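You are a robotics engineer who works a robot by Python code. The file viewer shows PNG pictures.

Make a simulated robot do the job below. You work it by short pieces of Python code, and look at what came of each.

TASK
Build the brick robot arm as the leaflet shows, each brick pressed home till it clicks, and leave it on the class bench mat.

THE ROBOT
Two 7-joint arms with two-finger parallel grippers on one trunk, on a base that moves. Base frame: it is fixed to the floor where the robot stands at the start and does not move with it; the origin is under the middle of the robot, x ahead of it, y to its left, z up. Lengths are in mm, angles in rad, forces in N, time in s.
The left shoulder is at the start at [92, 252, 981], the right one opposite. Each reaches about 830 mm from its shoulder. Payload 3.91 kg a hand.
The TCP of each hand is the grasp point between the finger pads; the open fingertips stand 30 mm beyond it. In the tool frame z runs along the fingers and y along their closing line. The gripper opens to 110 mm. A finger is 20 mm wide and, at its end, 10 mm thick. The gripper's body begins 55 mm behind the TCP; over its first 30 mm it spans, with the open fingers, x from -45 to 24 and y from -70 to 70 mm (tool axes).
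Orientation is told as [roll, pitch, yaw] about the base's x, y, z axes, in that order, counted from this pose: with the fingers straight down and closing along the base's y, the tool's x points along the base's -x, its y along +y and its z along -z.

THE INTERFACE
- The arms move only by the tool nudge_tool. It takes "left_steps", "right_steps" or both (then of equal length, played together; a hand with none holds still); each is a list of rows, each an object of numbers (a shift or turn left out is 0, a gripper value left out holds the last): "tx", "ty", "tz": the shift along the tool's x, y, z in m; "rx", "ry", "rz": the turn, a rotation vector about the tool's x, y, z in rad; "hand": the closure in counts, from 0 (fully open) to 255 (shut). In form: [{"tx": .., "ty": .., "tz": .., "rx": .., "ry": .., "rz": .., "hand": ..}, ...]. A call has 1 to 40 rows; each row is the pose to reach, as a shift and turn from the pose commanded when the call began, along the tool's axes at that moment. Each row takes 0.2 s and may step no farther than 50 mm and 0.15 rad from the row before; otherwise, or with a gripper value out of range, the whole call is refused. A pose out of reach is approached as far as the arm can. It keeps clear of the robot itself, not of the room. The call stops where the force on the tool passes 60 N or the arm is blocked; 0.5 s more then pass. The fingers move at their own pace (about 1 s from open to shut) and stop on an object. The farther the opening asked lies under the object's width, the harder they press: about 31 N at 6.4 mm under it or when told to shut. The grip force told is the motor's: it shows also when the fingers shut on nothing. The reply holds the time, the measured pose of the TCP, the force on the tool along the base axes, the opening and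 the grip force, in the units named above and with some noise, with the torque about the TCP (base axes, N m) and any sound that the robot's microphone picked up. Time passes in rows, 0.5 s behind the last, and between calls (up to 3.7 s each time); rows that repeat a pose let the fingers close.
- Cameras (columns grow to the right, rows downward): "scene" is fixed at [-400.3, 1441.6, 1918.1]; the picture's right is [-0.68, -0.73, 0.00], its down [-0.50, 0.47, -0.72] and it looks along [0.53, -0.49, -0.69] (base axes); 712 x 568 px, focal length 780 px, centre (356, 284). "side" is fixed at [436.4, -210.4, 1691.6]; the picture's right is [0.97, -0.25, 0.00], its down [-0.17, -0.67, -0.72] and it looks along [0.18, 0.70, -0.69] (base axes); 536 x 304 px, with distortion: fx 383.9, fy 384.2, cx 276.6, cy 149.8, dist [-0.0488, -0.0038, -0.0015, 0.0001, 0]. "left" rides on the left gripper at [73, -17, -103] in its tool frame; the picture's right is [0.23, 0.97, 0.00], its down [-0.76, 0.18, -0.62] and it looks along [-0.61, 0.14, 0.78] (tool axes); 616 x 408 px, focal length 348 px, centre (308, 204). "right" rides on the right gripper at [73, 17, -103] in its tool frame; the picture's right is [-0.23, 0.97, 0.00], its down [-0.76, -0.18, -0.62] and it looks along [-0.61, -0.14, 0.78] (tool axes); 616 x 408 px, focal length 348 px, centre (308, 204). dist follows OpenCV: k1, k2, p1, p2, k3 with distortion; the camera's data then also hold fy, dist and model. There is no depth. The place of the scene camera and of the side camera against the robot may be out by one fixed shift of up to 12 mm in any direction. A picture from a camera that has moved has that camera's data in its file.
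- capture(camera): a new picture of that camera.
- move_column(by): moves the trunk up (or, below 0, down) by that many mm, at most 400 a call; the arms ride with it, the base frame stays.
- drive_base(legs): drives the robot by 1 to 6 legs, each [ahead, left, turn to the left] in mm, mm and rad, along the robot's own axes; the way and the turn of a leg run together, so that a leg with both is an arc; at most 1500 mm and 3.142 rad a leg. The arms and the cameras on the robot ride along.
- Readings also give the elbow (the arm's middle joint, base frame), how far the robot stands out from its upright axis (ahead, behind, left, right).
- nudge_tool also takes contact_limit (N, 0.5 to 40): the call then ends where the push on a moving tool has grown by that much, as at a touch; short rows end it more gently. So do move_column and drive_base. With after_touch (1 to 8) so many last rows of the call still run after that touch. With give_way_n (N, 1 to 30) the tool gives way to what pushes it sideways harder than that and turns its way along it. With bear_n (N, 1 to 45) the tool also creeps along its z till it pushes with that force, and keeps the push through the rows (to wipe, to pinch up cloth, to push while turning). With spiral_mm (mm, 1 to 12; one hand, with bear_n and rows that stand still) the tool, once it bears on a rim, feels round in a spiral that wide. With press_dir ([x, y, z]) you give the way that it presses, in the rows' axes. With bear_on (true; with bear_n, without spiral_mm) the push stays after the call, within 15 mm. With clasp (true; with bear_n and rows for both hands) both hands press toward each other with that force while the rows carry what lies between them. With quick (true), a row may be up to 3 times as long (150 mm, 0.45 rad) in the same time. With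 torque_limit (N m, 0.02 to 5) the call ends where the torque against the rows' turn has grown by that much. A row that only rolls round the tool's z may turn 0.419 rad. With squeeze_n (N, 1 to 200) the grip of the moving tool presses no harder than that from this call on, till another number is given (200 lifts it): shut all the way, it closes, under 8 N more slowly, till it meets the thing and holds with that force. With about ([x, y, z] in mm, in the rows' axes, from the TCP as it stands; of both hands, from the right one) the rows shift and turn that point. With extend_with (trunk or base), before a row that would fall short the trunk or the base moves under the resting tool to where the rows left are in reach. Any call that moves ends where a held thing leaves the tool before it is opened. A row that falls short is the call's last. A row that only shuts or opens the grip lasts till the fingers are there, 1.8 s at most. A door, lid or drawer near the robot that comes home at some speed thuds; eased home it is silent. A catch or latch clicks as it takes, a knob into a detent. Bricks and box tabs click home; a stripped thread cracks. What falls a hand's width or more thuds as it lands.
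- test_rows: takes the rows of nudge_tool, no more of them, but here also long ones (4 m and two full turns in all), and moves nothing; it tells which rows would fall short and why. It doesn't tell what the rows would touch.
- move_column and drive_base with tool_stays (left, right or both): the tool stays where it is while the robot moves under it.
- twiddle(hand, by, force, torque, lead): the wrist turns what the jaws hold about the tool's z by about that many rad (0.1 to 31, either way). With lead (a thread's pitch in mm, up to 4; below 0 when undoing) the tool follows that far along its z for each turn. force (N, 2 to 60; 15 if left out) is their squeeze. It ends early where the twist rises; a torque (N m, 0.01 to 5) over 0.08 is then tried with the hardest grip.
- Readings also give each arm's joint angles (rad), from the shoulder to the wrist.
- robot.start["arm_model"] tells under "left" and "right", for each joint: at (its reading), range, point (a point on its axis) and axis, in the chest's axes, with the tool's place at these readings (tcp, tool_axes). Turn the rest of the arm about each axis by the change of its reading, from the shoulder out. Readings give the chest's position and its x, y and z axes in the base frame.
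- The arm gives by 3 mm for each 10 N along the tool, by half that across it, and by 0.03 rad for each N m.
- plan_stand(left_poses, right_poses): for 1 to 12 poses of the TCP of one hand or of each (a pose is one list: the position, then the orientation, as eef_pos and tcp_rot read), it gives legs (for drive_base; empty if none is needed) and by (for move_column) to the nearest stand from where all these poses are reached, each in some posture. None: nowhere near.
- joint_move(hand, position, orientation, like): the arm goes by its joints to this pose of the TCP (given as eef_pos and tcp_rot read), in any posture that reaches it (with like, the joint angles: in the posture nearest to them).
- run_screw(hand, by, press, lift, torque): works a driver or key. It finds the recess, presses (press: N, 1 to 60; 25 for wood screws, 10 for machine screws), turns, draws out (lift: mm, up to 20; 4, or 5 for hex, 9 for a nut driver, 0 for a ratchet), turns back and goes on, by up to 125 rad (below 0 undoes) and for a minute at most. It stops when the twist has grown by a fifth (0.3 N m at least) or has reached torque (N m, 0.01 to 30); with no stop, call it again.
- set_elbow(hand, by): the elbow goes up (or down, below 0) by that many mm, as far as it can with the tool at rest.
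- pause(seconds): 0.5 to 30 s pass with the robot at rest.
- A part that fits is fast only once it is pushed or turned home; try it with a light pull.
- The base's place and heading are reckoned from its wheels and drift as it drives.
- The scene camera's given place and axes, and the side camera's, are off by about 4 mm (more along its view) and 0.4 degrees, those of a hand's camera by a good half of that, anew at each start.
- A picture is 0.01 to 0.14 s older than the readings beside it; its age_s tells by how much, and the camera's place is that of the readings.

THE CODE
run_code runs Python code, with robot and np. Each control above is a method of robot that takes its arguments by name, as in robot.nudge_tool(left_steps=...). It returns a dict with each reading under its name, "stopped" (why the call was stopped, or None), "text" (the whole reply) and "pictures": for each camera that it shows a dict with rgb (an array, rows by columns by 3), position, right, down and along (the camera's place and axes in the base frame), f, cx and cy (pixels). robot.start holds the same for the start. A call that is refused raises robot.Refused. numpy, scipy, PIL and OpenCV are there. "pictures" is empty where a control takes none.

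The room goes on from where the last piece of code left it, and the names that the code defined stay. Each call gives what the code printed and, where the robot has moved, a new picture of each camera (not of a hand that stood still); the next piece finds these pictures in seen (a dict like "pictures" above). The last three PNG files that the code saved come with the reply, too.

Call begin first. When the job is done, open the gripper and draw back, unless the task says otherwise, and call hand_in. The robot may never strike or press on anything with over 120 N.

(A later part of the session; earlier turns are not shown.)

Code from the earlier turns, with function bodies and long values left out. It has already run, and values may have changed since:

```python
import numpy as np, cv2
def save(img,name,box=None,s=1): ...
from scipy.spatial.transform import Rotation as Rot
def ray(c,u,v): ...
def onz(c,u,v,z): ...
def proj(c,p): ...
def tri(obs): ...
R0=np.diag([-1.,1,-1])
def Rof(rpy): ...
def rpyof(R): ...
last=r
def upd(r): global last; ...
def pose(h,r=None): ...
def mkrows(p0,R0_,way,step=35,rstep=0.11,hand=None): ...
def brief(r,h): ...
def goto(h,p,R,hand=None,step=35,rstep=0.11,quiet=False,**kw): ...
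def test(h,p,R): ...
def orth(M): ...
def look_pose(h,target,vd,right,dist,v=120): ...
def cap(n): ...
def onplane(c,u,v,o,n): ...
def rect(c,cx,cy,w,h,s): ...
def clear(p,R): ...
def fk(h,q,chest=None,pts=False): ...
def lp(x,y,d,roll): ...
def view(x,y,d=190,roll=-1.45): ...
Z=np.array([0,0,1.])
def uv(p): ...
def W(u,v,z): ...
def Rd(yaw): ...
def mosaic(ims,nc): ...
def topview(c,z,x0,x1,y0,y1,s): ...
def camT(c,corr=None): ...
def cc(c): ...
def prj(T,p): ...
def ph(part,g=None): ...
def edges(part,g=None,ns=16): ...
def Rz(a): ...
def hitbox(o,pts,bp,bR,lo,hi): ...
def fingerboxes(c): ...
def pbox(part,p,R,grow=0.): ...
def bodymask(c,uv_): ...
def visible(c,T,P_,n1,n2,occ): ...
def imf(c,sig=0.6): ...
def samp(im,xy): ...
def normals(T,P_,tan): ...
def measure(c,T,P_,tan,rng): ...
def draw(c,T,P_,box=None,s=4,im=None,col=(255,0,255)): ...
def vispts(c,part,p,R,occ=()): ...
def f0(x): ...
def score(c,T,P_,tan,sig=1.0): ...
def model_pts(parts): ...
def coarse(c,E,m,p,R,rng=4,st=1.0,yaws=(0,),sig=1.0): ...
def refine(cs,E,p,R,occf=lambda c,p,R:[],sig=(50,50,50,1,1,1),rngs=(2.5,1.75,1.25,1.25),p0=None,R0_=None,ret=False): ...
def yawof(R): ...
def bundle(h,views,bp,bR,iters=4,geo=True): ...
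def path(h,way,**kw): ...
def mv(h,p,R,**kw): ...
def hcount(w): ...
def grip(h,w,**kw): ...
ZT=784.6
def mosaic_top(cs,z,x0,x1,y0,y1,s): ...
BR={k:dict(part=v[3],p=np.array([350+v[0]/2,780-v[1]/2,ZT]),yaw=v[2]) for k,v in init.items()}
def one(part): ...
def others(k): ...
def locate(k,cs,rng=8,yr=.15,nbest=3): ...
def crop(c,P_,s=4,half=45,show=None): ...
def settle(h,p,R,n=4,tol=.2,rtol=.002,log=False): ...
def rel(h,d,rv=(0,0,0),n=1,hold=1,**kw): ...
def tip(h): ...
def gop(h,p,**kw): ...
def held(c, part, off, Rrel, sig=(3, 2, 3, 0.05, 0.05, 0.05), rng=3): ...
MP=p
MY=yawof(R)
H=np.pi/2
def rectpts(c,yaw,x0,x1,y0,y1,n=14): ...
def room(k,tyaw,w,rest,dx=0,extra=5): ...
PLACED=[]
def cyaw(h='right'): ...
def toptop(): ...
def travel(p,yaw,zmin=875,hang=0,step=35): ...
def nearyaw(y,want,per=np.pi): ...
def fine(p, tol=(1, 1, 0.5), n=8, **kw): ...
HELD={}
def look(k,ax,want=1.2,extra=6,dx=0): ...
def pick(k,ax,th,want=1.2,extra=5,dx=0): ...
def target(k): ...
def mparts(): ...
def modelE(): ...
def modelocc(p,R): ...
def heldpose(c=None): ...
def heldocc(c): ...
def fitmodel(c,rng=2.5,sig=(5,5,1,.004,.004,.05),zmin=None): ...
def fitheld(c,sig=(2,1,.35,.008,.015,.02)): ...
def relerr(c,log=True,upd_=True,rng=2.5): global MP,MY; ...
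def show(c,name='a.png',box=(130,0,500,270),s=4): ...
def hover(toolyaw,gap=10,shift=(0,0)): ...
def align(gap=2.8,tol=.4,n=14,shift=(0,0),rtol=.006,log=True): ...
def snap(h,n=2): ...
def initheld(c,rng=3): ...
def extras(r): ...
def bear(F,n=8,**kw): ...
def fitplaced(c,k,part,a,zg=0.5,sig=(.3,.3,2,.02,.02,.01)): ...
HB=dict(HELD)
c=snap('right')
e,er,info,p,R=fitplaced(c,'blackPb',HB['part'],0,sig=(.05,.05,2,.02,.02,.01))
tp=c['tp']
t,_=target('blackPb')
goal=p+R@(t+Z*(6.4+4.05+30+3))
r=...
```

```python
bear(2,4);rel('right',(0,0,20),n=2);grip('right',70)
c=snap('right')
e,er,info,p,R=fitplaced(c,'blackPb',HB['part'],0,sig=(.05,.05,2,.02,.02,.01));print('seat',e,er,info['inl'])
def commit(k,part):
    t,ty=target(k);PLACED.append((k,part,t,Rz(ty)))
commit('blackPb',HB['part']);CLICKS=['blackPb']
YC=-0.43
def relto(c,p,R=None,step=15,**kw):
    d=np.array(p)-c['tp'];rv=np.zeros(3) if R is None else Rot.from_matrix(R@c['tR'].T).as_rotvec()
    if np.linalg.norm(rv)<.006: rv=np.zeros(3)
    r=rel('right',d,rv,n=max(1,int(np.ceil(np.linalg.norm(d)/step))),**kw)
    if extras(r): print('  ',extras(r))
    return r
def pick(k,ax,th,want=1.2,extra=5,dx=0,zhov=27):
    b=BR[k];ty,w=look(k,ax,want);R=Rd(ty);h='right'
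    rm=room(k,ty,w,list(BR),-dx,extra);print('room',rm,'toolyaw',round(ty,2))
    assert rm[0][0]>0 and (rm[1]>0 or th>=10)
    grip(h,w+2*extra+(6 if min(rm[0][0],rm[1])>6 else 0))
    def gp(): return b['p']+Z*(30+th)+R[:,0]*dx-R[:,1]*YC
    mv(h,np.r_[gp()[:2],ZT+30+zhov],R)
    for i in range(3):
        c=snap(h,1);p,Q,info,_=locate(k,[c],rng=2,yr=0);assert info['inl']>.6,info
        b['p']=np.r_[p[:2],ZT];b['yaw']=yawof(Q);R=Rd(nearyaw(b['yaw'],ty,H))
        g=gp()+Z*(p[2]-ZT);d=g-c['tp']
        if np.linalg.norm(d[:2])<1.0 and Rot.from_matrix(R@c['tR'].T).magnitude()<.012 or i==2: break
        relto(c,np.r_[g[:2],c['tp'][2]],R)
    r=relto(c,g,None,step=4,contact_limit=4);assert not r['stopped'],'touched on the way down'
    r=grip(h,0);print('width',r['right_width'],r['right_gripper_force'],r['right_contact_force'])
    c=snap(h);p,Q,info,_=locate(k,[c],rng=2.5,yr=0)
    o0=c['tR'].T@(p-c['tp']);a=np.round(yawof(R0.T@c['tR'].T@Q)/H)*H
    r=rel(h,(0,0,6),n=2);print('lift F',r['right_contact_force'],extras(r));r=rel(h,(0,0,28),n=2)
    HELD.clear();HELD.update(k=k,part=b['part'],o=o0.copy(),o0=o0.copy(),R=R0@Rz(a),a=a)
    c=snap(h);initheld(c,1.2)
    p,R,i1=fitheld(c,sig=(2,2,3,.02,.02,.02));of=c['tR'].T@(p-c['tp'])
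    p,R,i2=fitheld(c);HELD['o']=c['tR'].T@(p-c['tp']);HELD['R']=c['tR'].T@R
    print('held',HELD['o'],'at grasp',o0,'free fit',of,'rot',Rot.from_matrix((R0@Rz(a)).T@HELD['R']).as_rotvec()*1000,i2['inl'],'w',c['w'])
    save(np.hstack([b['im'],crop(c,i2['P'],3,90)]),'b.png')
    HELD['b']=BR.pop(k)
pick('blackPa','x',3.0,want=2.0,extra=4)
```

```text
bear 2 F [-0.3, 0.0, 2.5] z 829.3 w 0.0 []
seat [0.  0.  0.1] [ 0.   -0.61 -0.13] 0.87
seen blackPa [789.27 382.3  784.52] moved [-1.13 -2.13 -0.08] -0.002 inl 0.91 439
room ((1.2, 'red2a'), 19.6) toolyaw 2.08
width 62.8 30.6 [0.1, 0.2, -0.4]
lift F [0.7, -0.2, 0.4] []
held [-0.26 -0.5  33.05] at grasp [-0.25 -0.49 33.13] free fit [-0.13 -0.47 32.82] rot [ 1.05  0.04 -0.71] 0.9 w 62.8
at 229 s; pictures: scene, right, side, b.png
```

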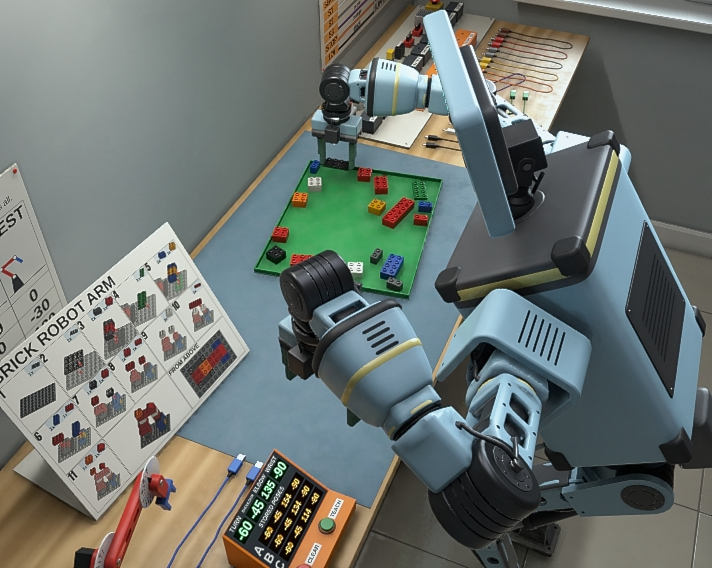

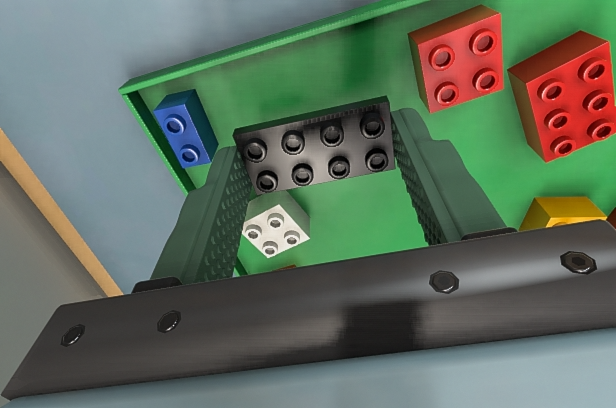

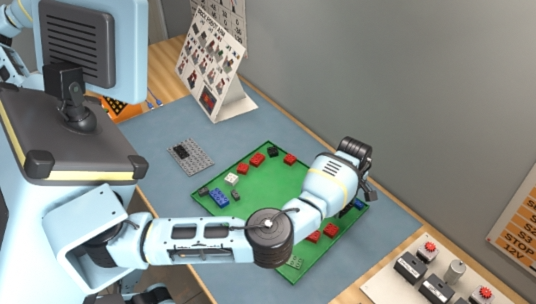

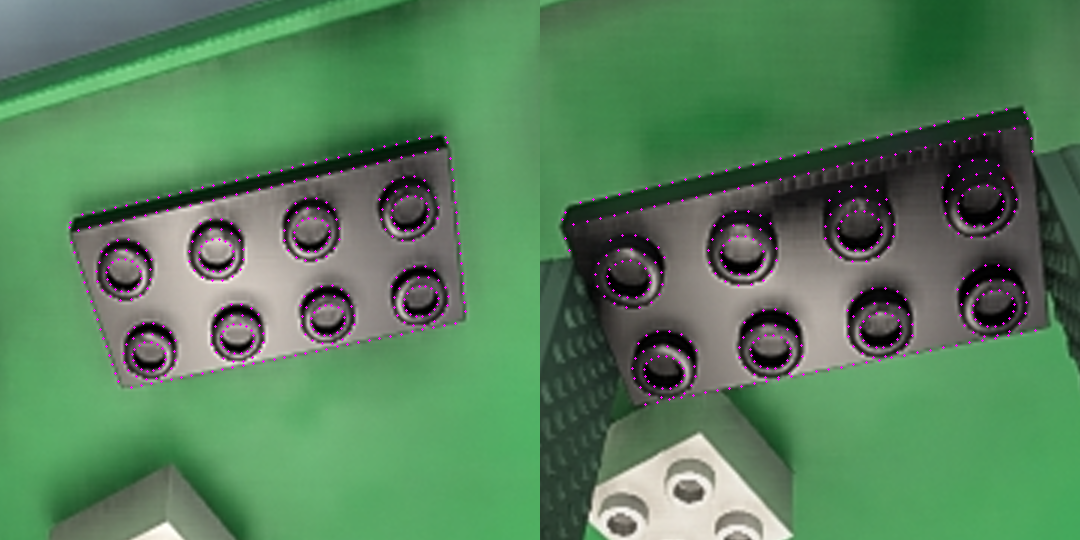

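```python
def align(gap,shift=(0,0),tol=.3,n=5,rtol=.005):
    goal=np.r_[shift,4.05+gap];nrot=0
    for i in range(n):
        c=snap('right',2);e,er,Rm=relerr(c,rng=2.5 if i==0 else 1.25);d=e-goal
        assert c['mi']['inl']>.65 and c['hi']['inl']>.6,'poor fit'
        needrot=(abs(er[2])>rtol or np.abs(er[:2]).max()>.012) and nrot<3
        if (not needrot and np.linalg.norm(d[:2])<tol and abs(d[2])<1) or i==n-1: break
        rv=np.zeros(3);dw=-Rm@d
        if needrot:
            rv=-Rm@(er*[.8,.8,1]);nrot+=1;dw=dw-np.cross(rv,c['tR']@HELD['o'])
        r=rel('right',dw,rv,n=max(1,int(np.linalg.norm(dw)/3)),contact_limit=4)
        if r['stopped']: print('touch in align',r['right_contact_force']);c=snap('right');e,er,Rm=relerr(c);break
    return c,e,er
def seat(n=4,F=3,tol=.3):
    bear(F,6)
    for i in range(n):
        c=snap('right');e,er,Rm=relerr(c,rng=1.25)
        if np.linalg.norm(e[:2])<tol or e[2]<3.3 or e[2]>5.2 or i==n-1: break
        r=rel('right',-Rm@np.r_[e[:2],0],n=3,hold=4,bear_n=F);print('slide',r['right_contact_force'],extras(r))
    return c,e,er
hover(0.42,9,(0,1.0))
c,e,er=align(8,(0,1.0));c,e,er=align(1.2,(0,.7));show(c)
```

```text
rel [-2.11 -2.26 13.59] rot [ 0.89 -5.49 14.86] | held [-0.29 -0.53 33.04] 0.86 | model [ 2.19 -0.62  1.54] -9.6 0.95 1590
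rel [ 0.64  1.63 11.94] rot [-0.33 -6.01 -3.08] | held [-0.28 -0.52 33.04] 0.87 | model [-0.69 -0.26 -0.82] 1.3 0.94 1589
rel [ 0.06  0.27 12.02] rot [ 0.35 -5.48 -2.6 ] | held [-0.29 -0.52 33.04] 0.87 | model [0.21 0.33 1.16] -2.5 0.95 1580
rel [ 0.6   1.56 11.94] rot [ 0.21 -5.53 -2.67] | held [-0.28 -0.52 33.04] 0.88 | model [0.58 0.94 0.18] -1.1 0.94 1591
rel [-0.31  1.17 12.92] rot [-0.33 -5.96 -2.98] | held [-0.27 -0.53 33.04] 0.87 | model [ 0.16 -1.41  0.9 ] 3.1 0.95 1603
rel [-0.33  1.13 12.9 ] rot [-0.44 -5.86 -2.78] | held [-0.27 -0.52 33.03] 0.88 | model [-0.08  0.    0.92] -0.0 0.96 1601
rel [1.02 0.53 5.43] rot [ 0.51 -5.91 -2.58] | held [-0.29 -0.53 33.03] 0.88 | model [-1.1   0.84  0.32] -0.8 0.95 1638
rel [-0.76  0.89  5.38] rot [ 0.72 -6.22 -2.41] | held [-0.3  -0.52 33.03] 0.88 | model [ 1.33  0.18 -0.62] -0.4 0.96 1652
rel [-0.33  0.06  4.38] rot [ 1.03 -5.88 -2.52] | held [-0.28 -0.52 33.03] 0.84 | model [-1.6   0.22  0.93] 1.0 0.94 1642
rel [-0.31  0.11  5.32] rot [ 0.54 -6.4  -2.34] | held [-0.26 -0.52 33.02] 0.85 | model [ 0.51 -0.3  -0.91] 0.7 0.94 1631
at 246 s; pictures: scene, right, side, a.png
```

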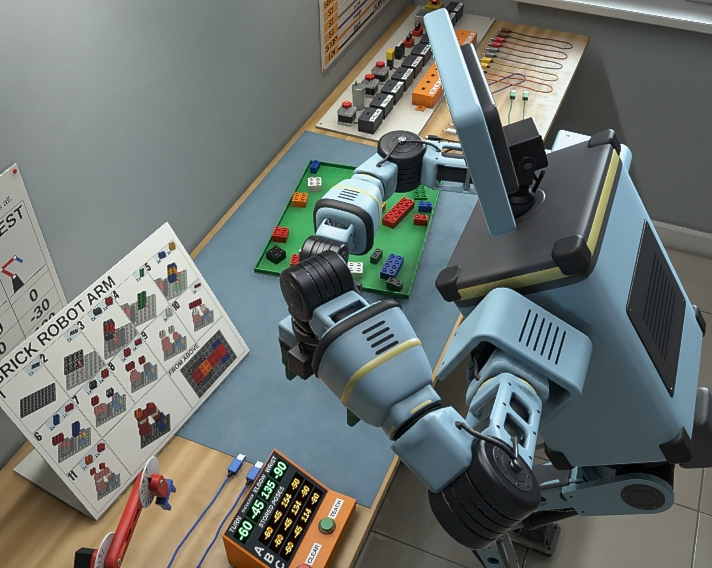

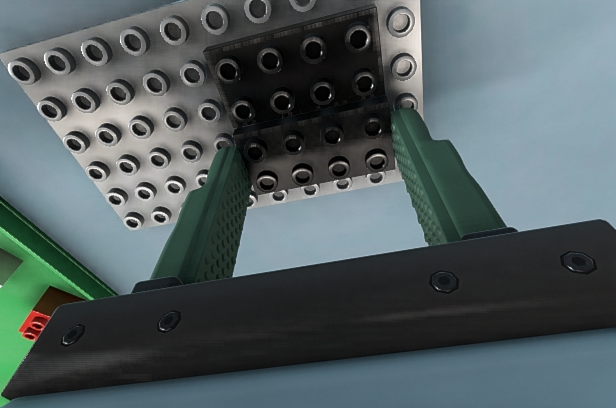

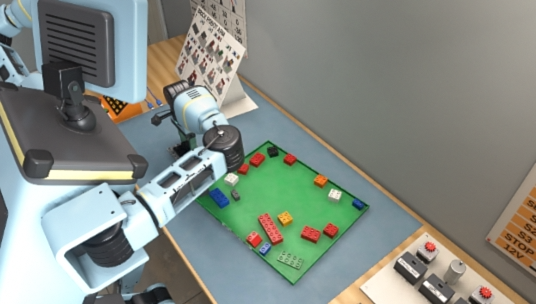

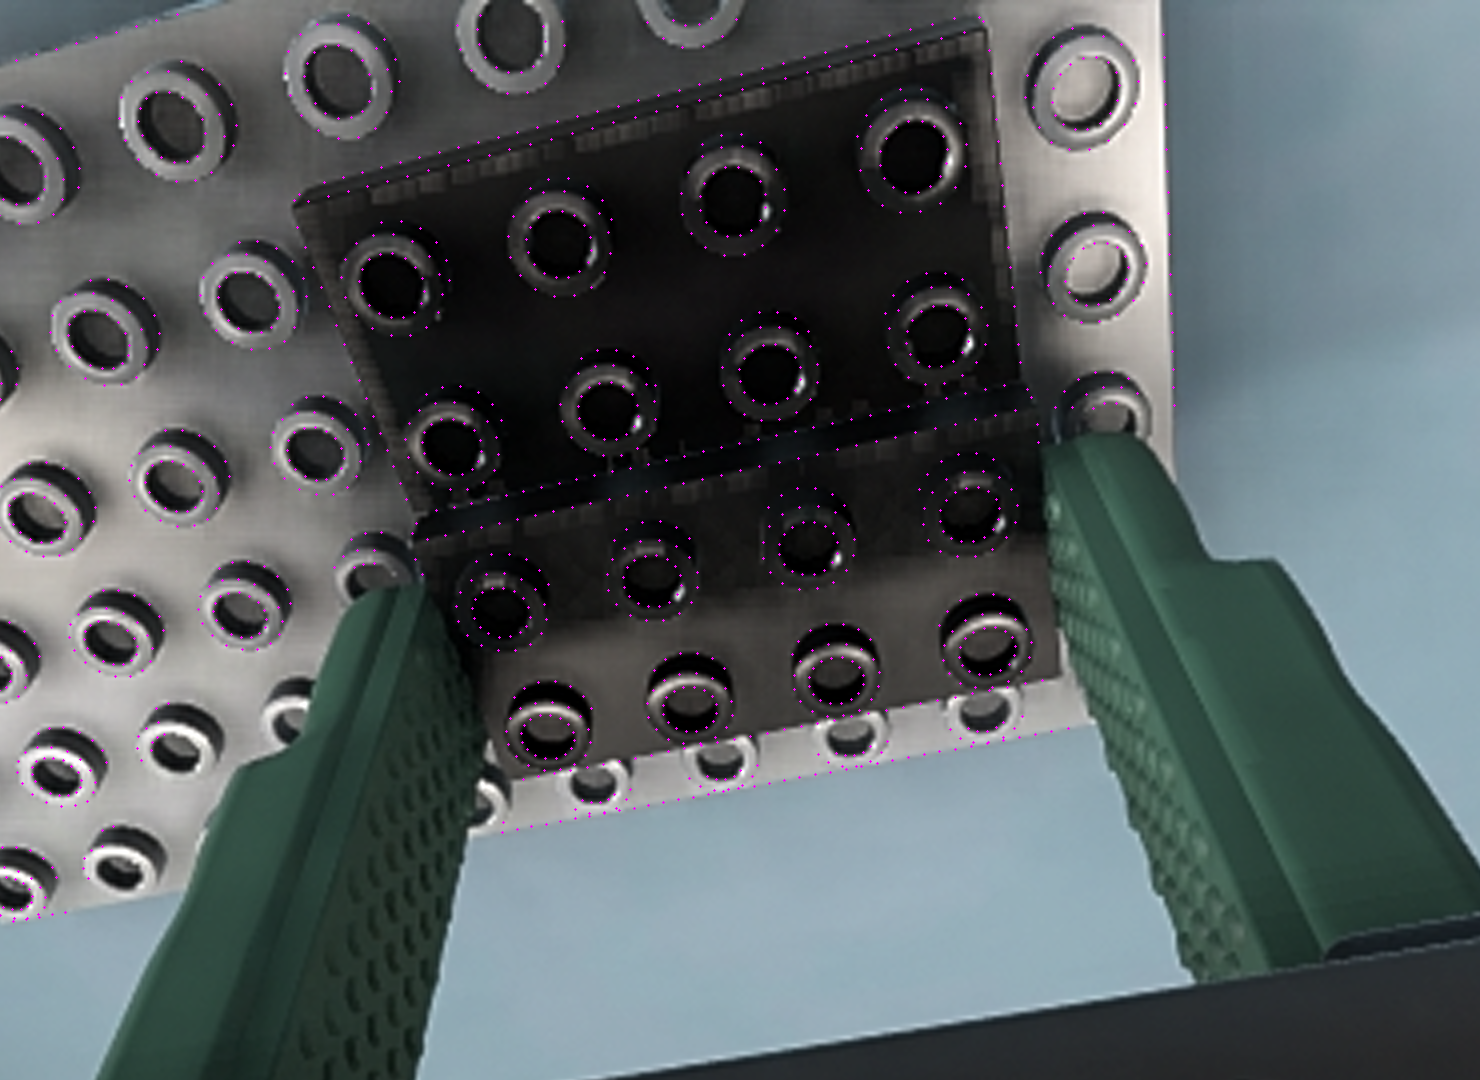

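```python
def press(Fs=(10,20,30)):
    for F in Fs:
        r=bear(F);ck='click' in r['text'].lower()
        c=snap('right',1);ck=ck or 'click' in last['text'].lower();e,er,Rm=relerr(c,rng=1.25)
        if ck: print('CLICK');return True,c,e
        if F>=10 and e[2]>3.6: print('not in');return False,c,e
    return False,c,e
c,e,er=seat()
ck,c,e=press((10,20,29))
```

```text
bear 3 F [-0.1, -0.1, 2.3] z 822.9 w 62.8 []
rel [0.11 0.5  2.6 ] rot [ 1.99 -6.   -1.75] | held [-0.28 -0.52 33.01] 0.85 | model [-0.01 -0.84 -0.57] -2.6 0.94 1663
bear 10 F [0.3, -1.2, 8.9] z 822.6 w 62.8 []
rel [0.09 0.5  2.28] rot [ 3.6  -5.46 -1.82] | held [-0.28 -0.52 33.  ] 0.83 | model [ 0.    0.02 -0.57] 0.1 0.95 1678
bear 20 F [0.7, -1.9, 20.0] z 822.5 w 62.8 []
rel [0.08 0.48 1.51] rot [ 4.25 -1.06 -1.88] | held [-0.27 -0.52 33.01] 0.85 | model [-1.15 -0.09  0.69] -2.8 0.95 1671
bear 29 F [1.5, -2.1, 28.3] z 822.5 w 62.8 []
rel [0.08 0.45 1.53] rot [ 4.66 -1.   -1.48] | held [-0.25 -0.52 33.  ] 0.85 | model [ 0.02 -0.05  0.74] -0.1 0.93 1664
at 255 s; pictures: scene, right, side
```

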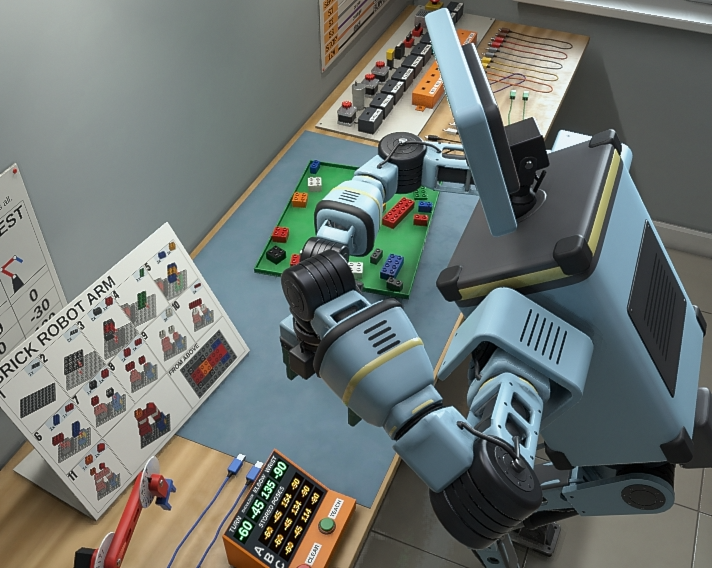

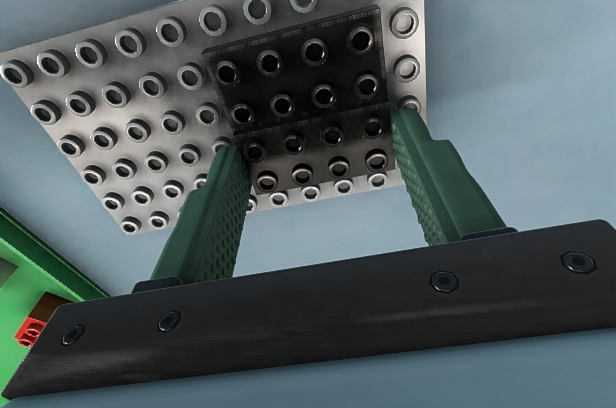

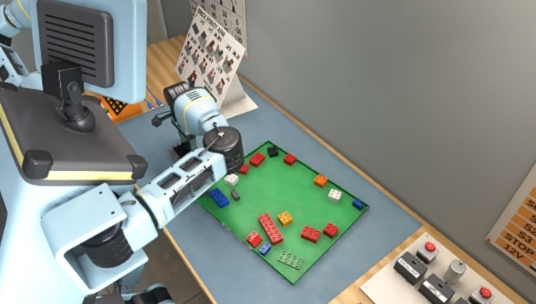

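```python
def release(up=14,ow=9):
    global HB
    HB=dict(HELD);w=last['right_width']
    bear(1.5,6);r=grip('right',w+ow);print('open',r['right_width'],r['right_contact_force'],extras(r))
    r=rel('right',(0,0,up),n=max(2,int(up/5)));HELD.clear()
    if extras(r): print(extras(r))
def checkseat(k,part,name='a.png'):
    c=snap('right');e,er,info,p,R=fitplaced(c,k,part,target(k)[1],sig=(.05,.05,2,.02,.02,.01));print('seat',k,e,er,info['inl'])
    t,ty=target(k);m,P_=vispts(c,part,p+R@t,R@Rz(ty),modelocc(p,R));c['show']=P_[m];show(c,name,(100,0,520,280),3)
    return c,e,p,R
def thumb(k,part,Fs=(10,25,33),off=(0,0)):
    c,e,p,R=checkseat(k,part);grip('right',0);t,_=target(k)
    relto(c,p+R@(t+np.r_[off,ph(part)+4.05+30+4+e[2]]))
    ck=False
    for F in Fs:
        r=bear(F)
        if 'click' in r['text'].lower(): ck=True;break
    bear(1.5,5);rel('right',(0,0,20),n=2);grip('right',75)
    return ck
release();ck=thumb('blackPa',HB['part']);print(ck)
c,e,p,R=checkseat('blackPa',HB['part'])
if ck: commit('blackPa',HB['part']);CLICKS.append('blackPa')
```

```text
bear 1.5 F [-0.4, 0.3, 2.5] z 822.5 w 62.8 []
open 71.5 [1.0, 0.5, 2.7] []
seat blackPa [-0.   0.   2.2] [-3.51  3.51  0.15] 0.92
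bear 10 F [0.3, -1.8, 10.1] z 831.3 w 0.1 []
bear 25 F [0.9, -2.6, 25.8] z 829.6 w 0.1 ['heard: click']
bear 1.5 F [-0.5, 0.2, -1.2] z 829.7 w 0.1 []
True
seat blackPa [-0.    0.    0.06] [-1.36  1.41  0.11] 0.91
at 268 s; pictures: scene, right, side, a.png
```

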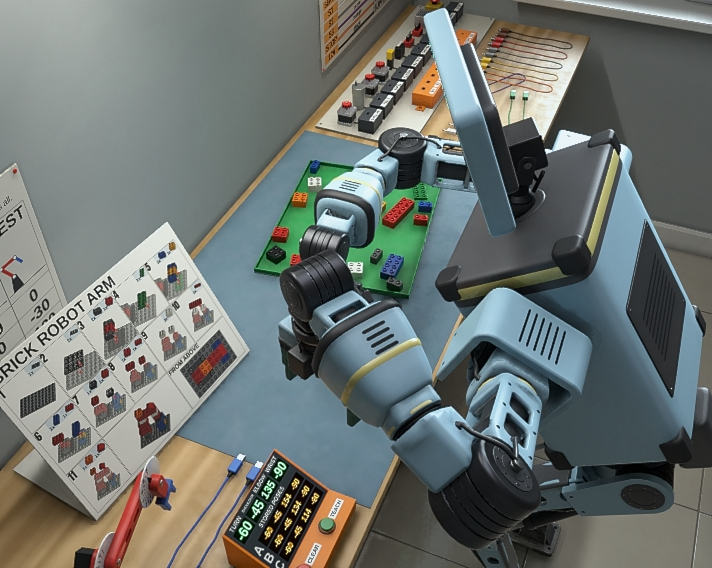

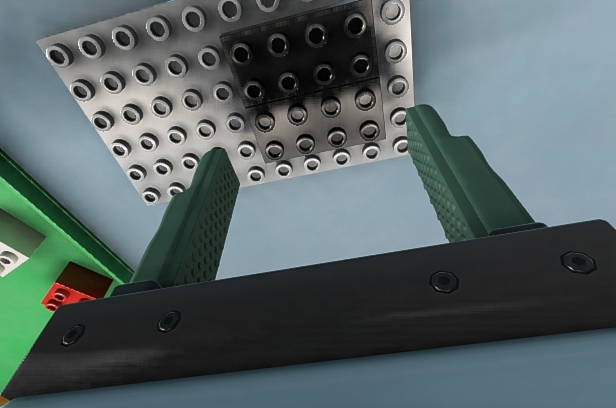

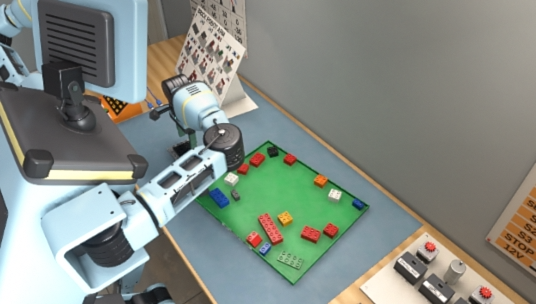

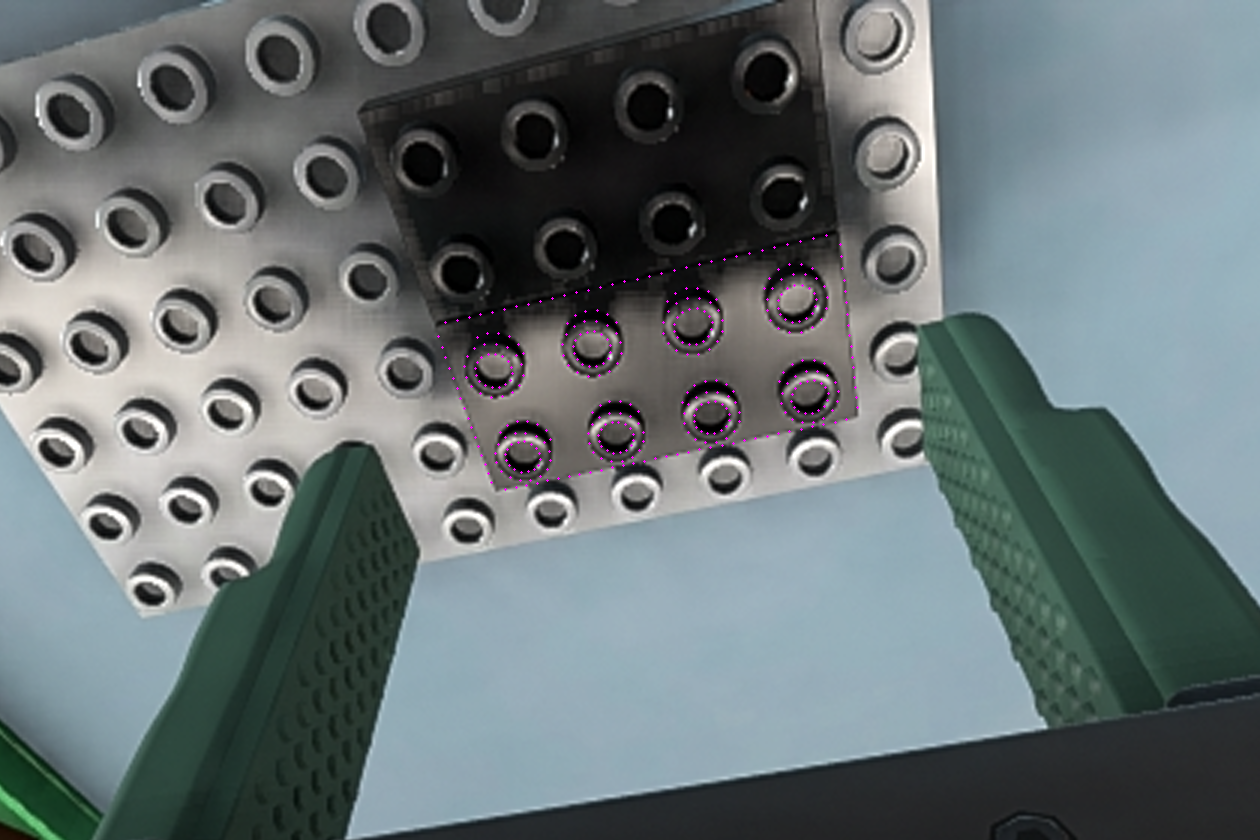

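```python
pick('red2c','x',7,want=1.0)
hover(0.42,6)
c,e,er=align(2.5,tol=.6,n=4);show(c)
```

```text
seen red2c [546.7  632.18 784.52] moved [ 0.29 -0.51 -0.08] -0.004 inl 0.85 251
room ((14.4, 'red3b'), 5.4) toolyaw 1.02
width 30.4 30.7 [-1.0, 0.6, 0.5]
lift F [-0.5, -0.5, -0.4] []
held [ 0.44 -0.45 35.69] at grasp [ 0.54 -0.35 35.6 ] free fit [ 0.09 -0.5  36.31] rot [ 2.26  0.23 10.49] 0.88 w 30.4
rel [ 0.8  -2.99 10.95] rot [ 2.06 -2.11 11.62] | held [ 0.48 -0.46 35.64] 0.9 | model [1.3  1.99 0.57] 0.5 0.94 1714
rel [ 0.28 -0.37  6.67] rot [ 0.93  2.05 -3.14] | held [ 0.47 -0.47 35.62] 0.91 | model [-0.44 -1.6  -0.32] 2.8 0.95 1730
at 285 s; pictures: scene, right, side, b.png, a.png
```

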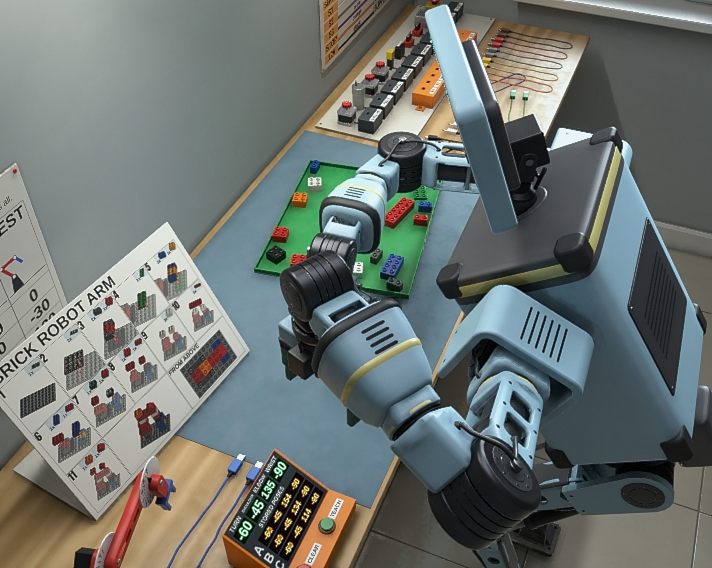

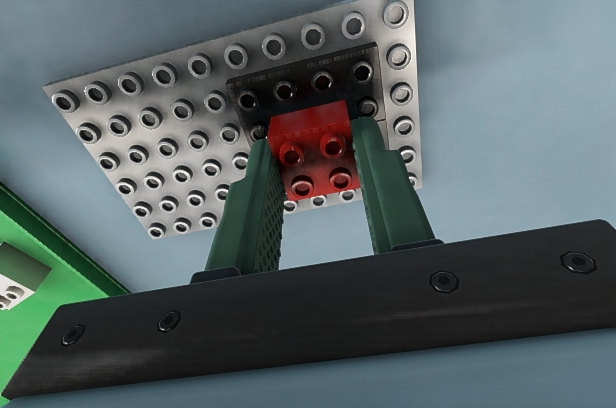

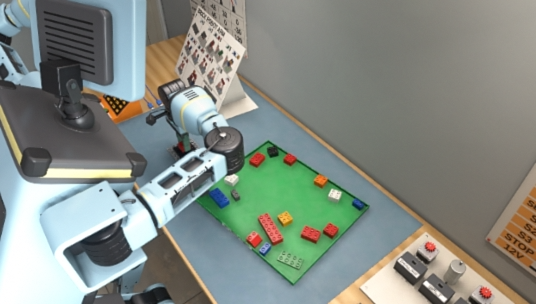

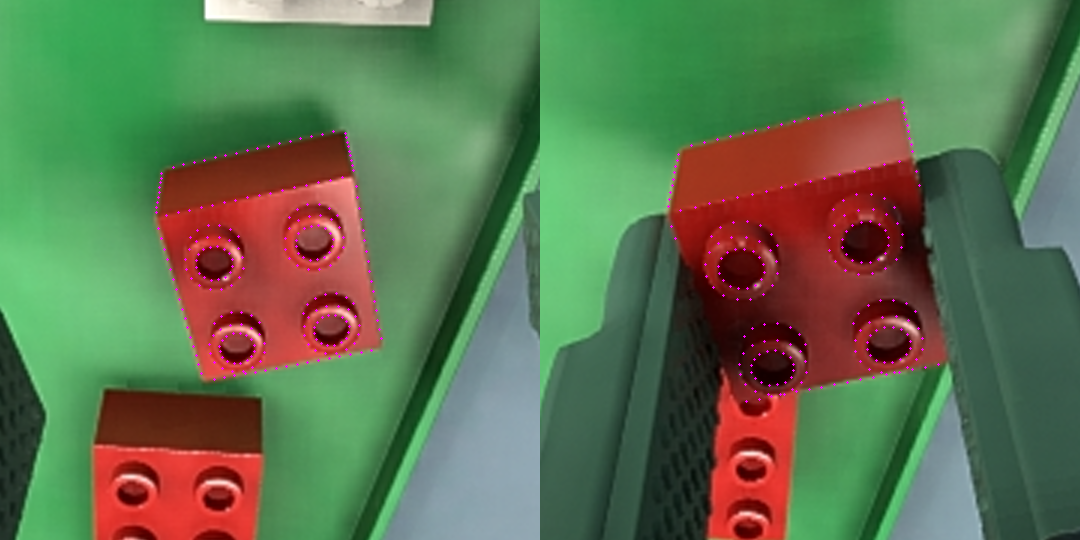

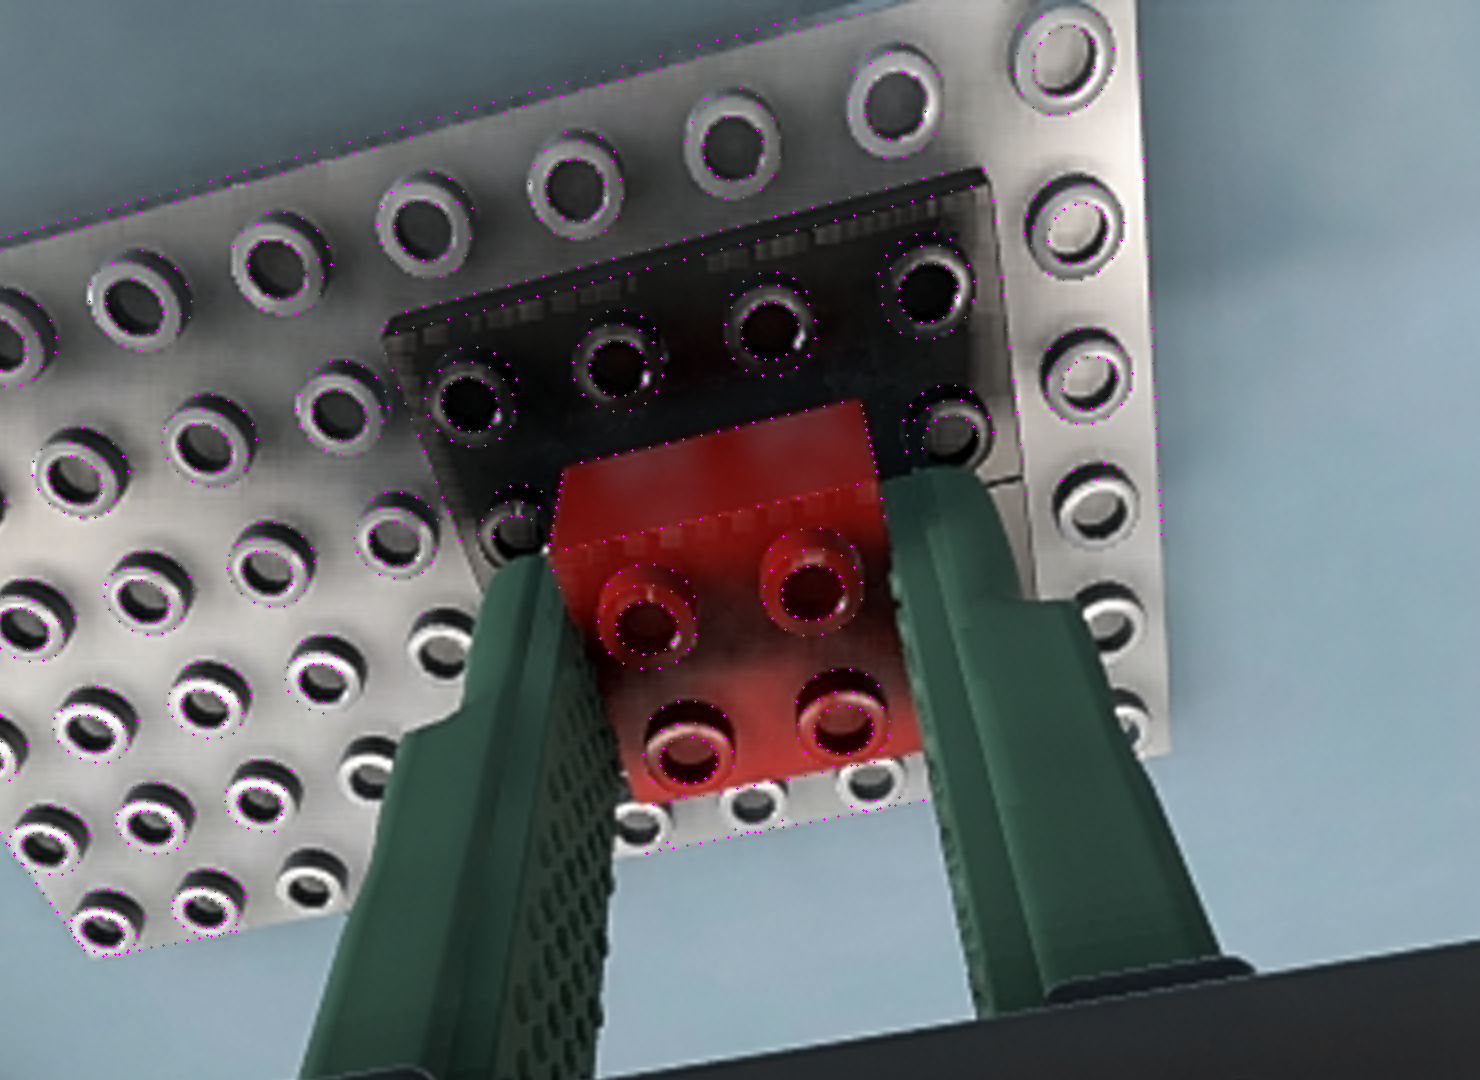

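```python
def finish(Fs=(9,16,23,30),up=22,ow=9):
    c,e,er=seat()
    if e[2]>3.6: print('resting high',e)
    ck,c,e=press(Fs)
    if not ck: show(c);return False
    release(up,ow);k=HB['k']
    grip('right',max(60,last['right_width']));c,e,p,R=checkseat(k,HB['part'])
    commit(k,HB['part']);CLICKS.append(k);return True
finish()
```

```text
bear 3 F [0.5, -1.4, 3.5] z 832.8 w 30.4 []
rel [ 0.07 -0.12  3.46] rot [ 2.11  3.46 -4.06] | held [ 0.45 -0.49 35.61] 0.93 | model [-0.76  1.63 -1.18] -1.7 0.95 1746
bear 9 F [-0.5, -1.0, 9.3] z 832.5 w 30.4 []
rel [ 0.05 -0.11  3.11] rot [ 3.27  3.96 -3.77] | held [ 0.44 -0.48 35.62] 0.92 | model [ 0.01  0.01 -1.17] 0.1 0.95 1745
bear 16 F [1.1, -1.3, 15.0] z 830.3 w 30.4 ['heard: click']
rel [ 0.04 -0.11  0.32] rot [ 2.04  2.08 -4.02] | held [ 0.43 -0.49 35.61] 0.93 | model [-0.62 -1.22 -0.38] 2.6 0.95 1755
CLICK
bear 1.5 F [-0.2, -0.4, 3.0] z 830.4 w 30.4 []
open 39.3 [-0.6, -0.7, 0.0] []
seat red2c [-0.    0.    0.13] [ 2.37  3.78 -1.37] 0.93
at 296 s; pictures: scene, right, side, a.png
```

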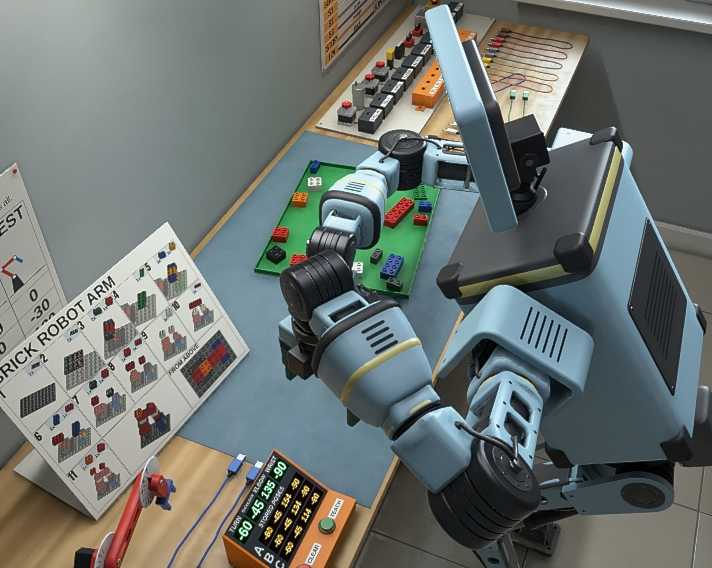

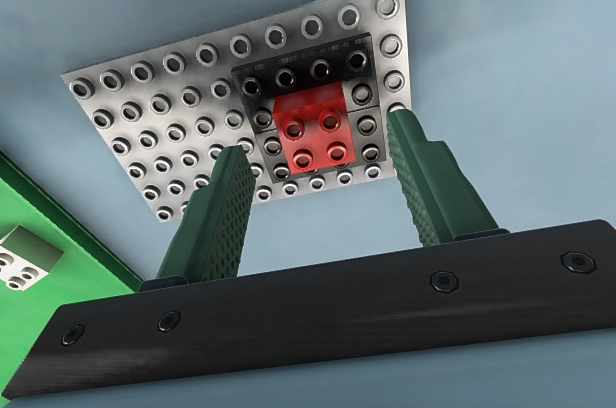

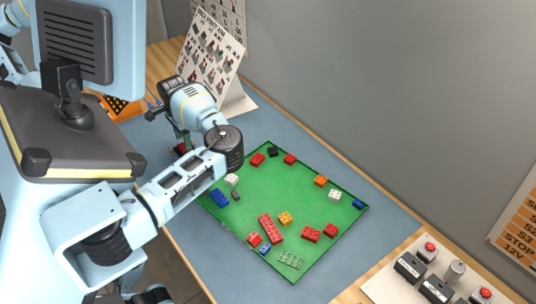

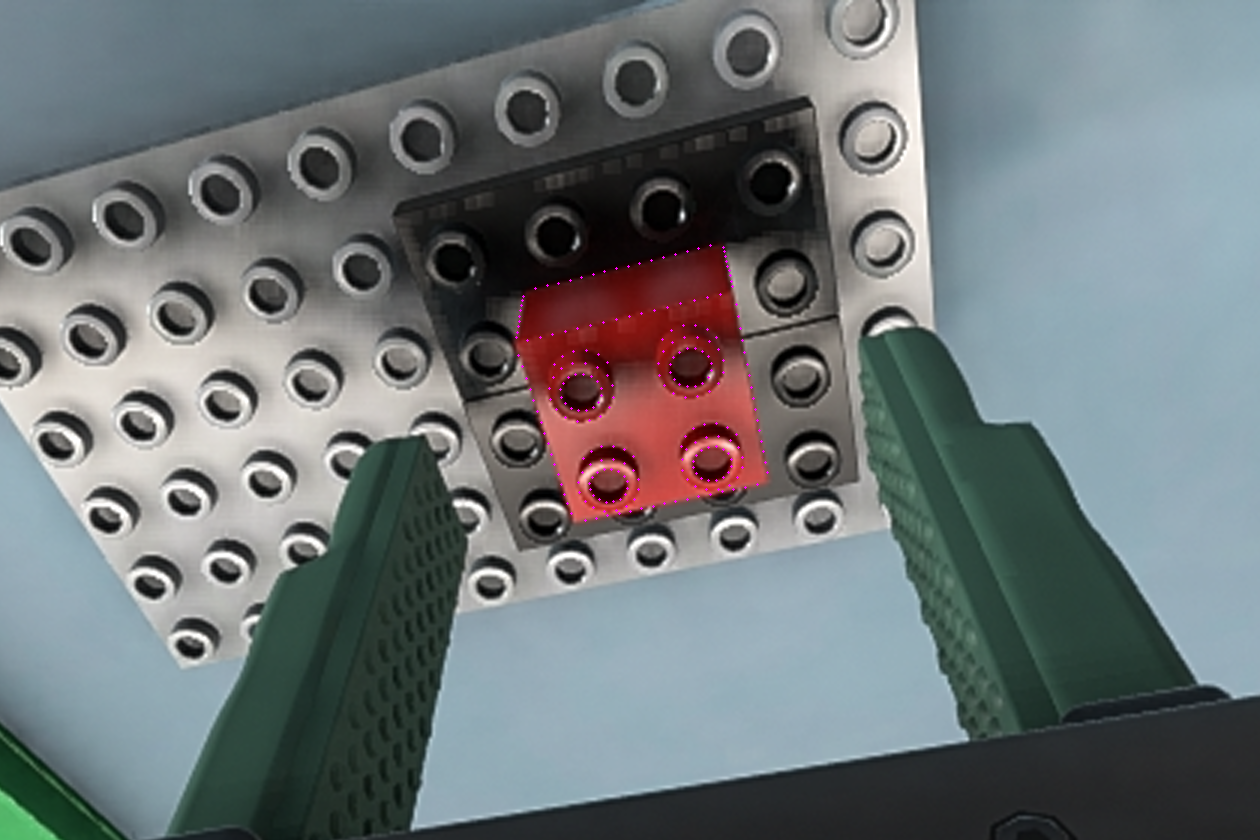

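```python
def fitheld(c,sig=(2,1,.35,.008,.015,.02)):
    E=one(HELD['part']);p,R=heldpose(c)
    p0=c['tp']+c['tR']@HELD.get('o0',HELD['o']);R_0=c['tR']@R0@Rz(HELD['a'])
    S6=np.array(sig,float)
    if abs(np.sin(HELD['a']))>.5: S6=S6[[1,0,2,4,3,5]]
    oc=[pbox(part,MP+Rz(MY)@q,Rz(MY)@Q,.3) for k,part,q,Q in PLACED if abs(q[2]-target(HELD['k'])[0][2])<1]
    p,R,info=refine([c],E,p,R,lambda c,p,R:oc,sig=S6,rngs=(2.5,2,1.5,1.25,1.25),p0=p0,R0_=R_0)
    m,P_=vispts(c,HELD['part'],p,R,oc);info['P']=P_[m]
    return p,R,info
pick('grey1a','x',7.5,want=.4,dx=3.5)
hover(0.42,22,(0,-1.8))
c,e,er=align(19,(0,-1.8),tol=.6,n=4);show(c)
```

```text
seen grey1a [504.29 531.2  784.6 ] moved [ 1.39  0.82 -0.  ] 0.0 inl 0.95 159
room ((9.2, 'white_b'), 67.1) toolyaw 0.33
width 30.6 31.6 [-0.4, -1.4, 0.0]
lift F [0.0, 0.6, 0.1] []
held [-3.28 -0.44 37.24] at grasp [-3.08 -0.39 37.2 ] free fit [-3.65 -0.51 37.91] rot [ 2.57 -0.02  0.21] 0.84 w 30.6
rel [-1.7  -3.   25.99] rot [ 0.38 -2.03 -2.01] | held [-3.2  -0.44 37.22] 0.83 | model [ 1.48 -0.3  -0.3 ] -0.6 0.95 1510
rel [-0.88 -1.8  22.67] rot [ 0.19 -1.75 -2.48] | held [-3.21 -0.43 37.22] 0.82 | model [-0.62  0.67 -0.29] 1.1 0.95 1510
rel [ 0.07 -1.4  22.71] rot [ 0.55 -1.34 -0.66] | held [-3.21 -0.44 37.23] 0.82 | model [-0.32  0.02  0.17] -1.6 0.93 1511
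at 316 s; pictures: scene, right, side, b.png, a.png
```

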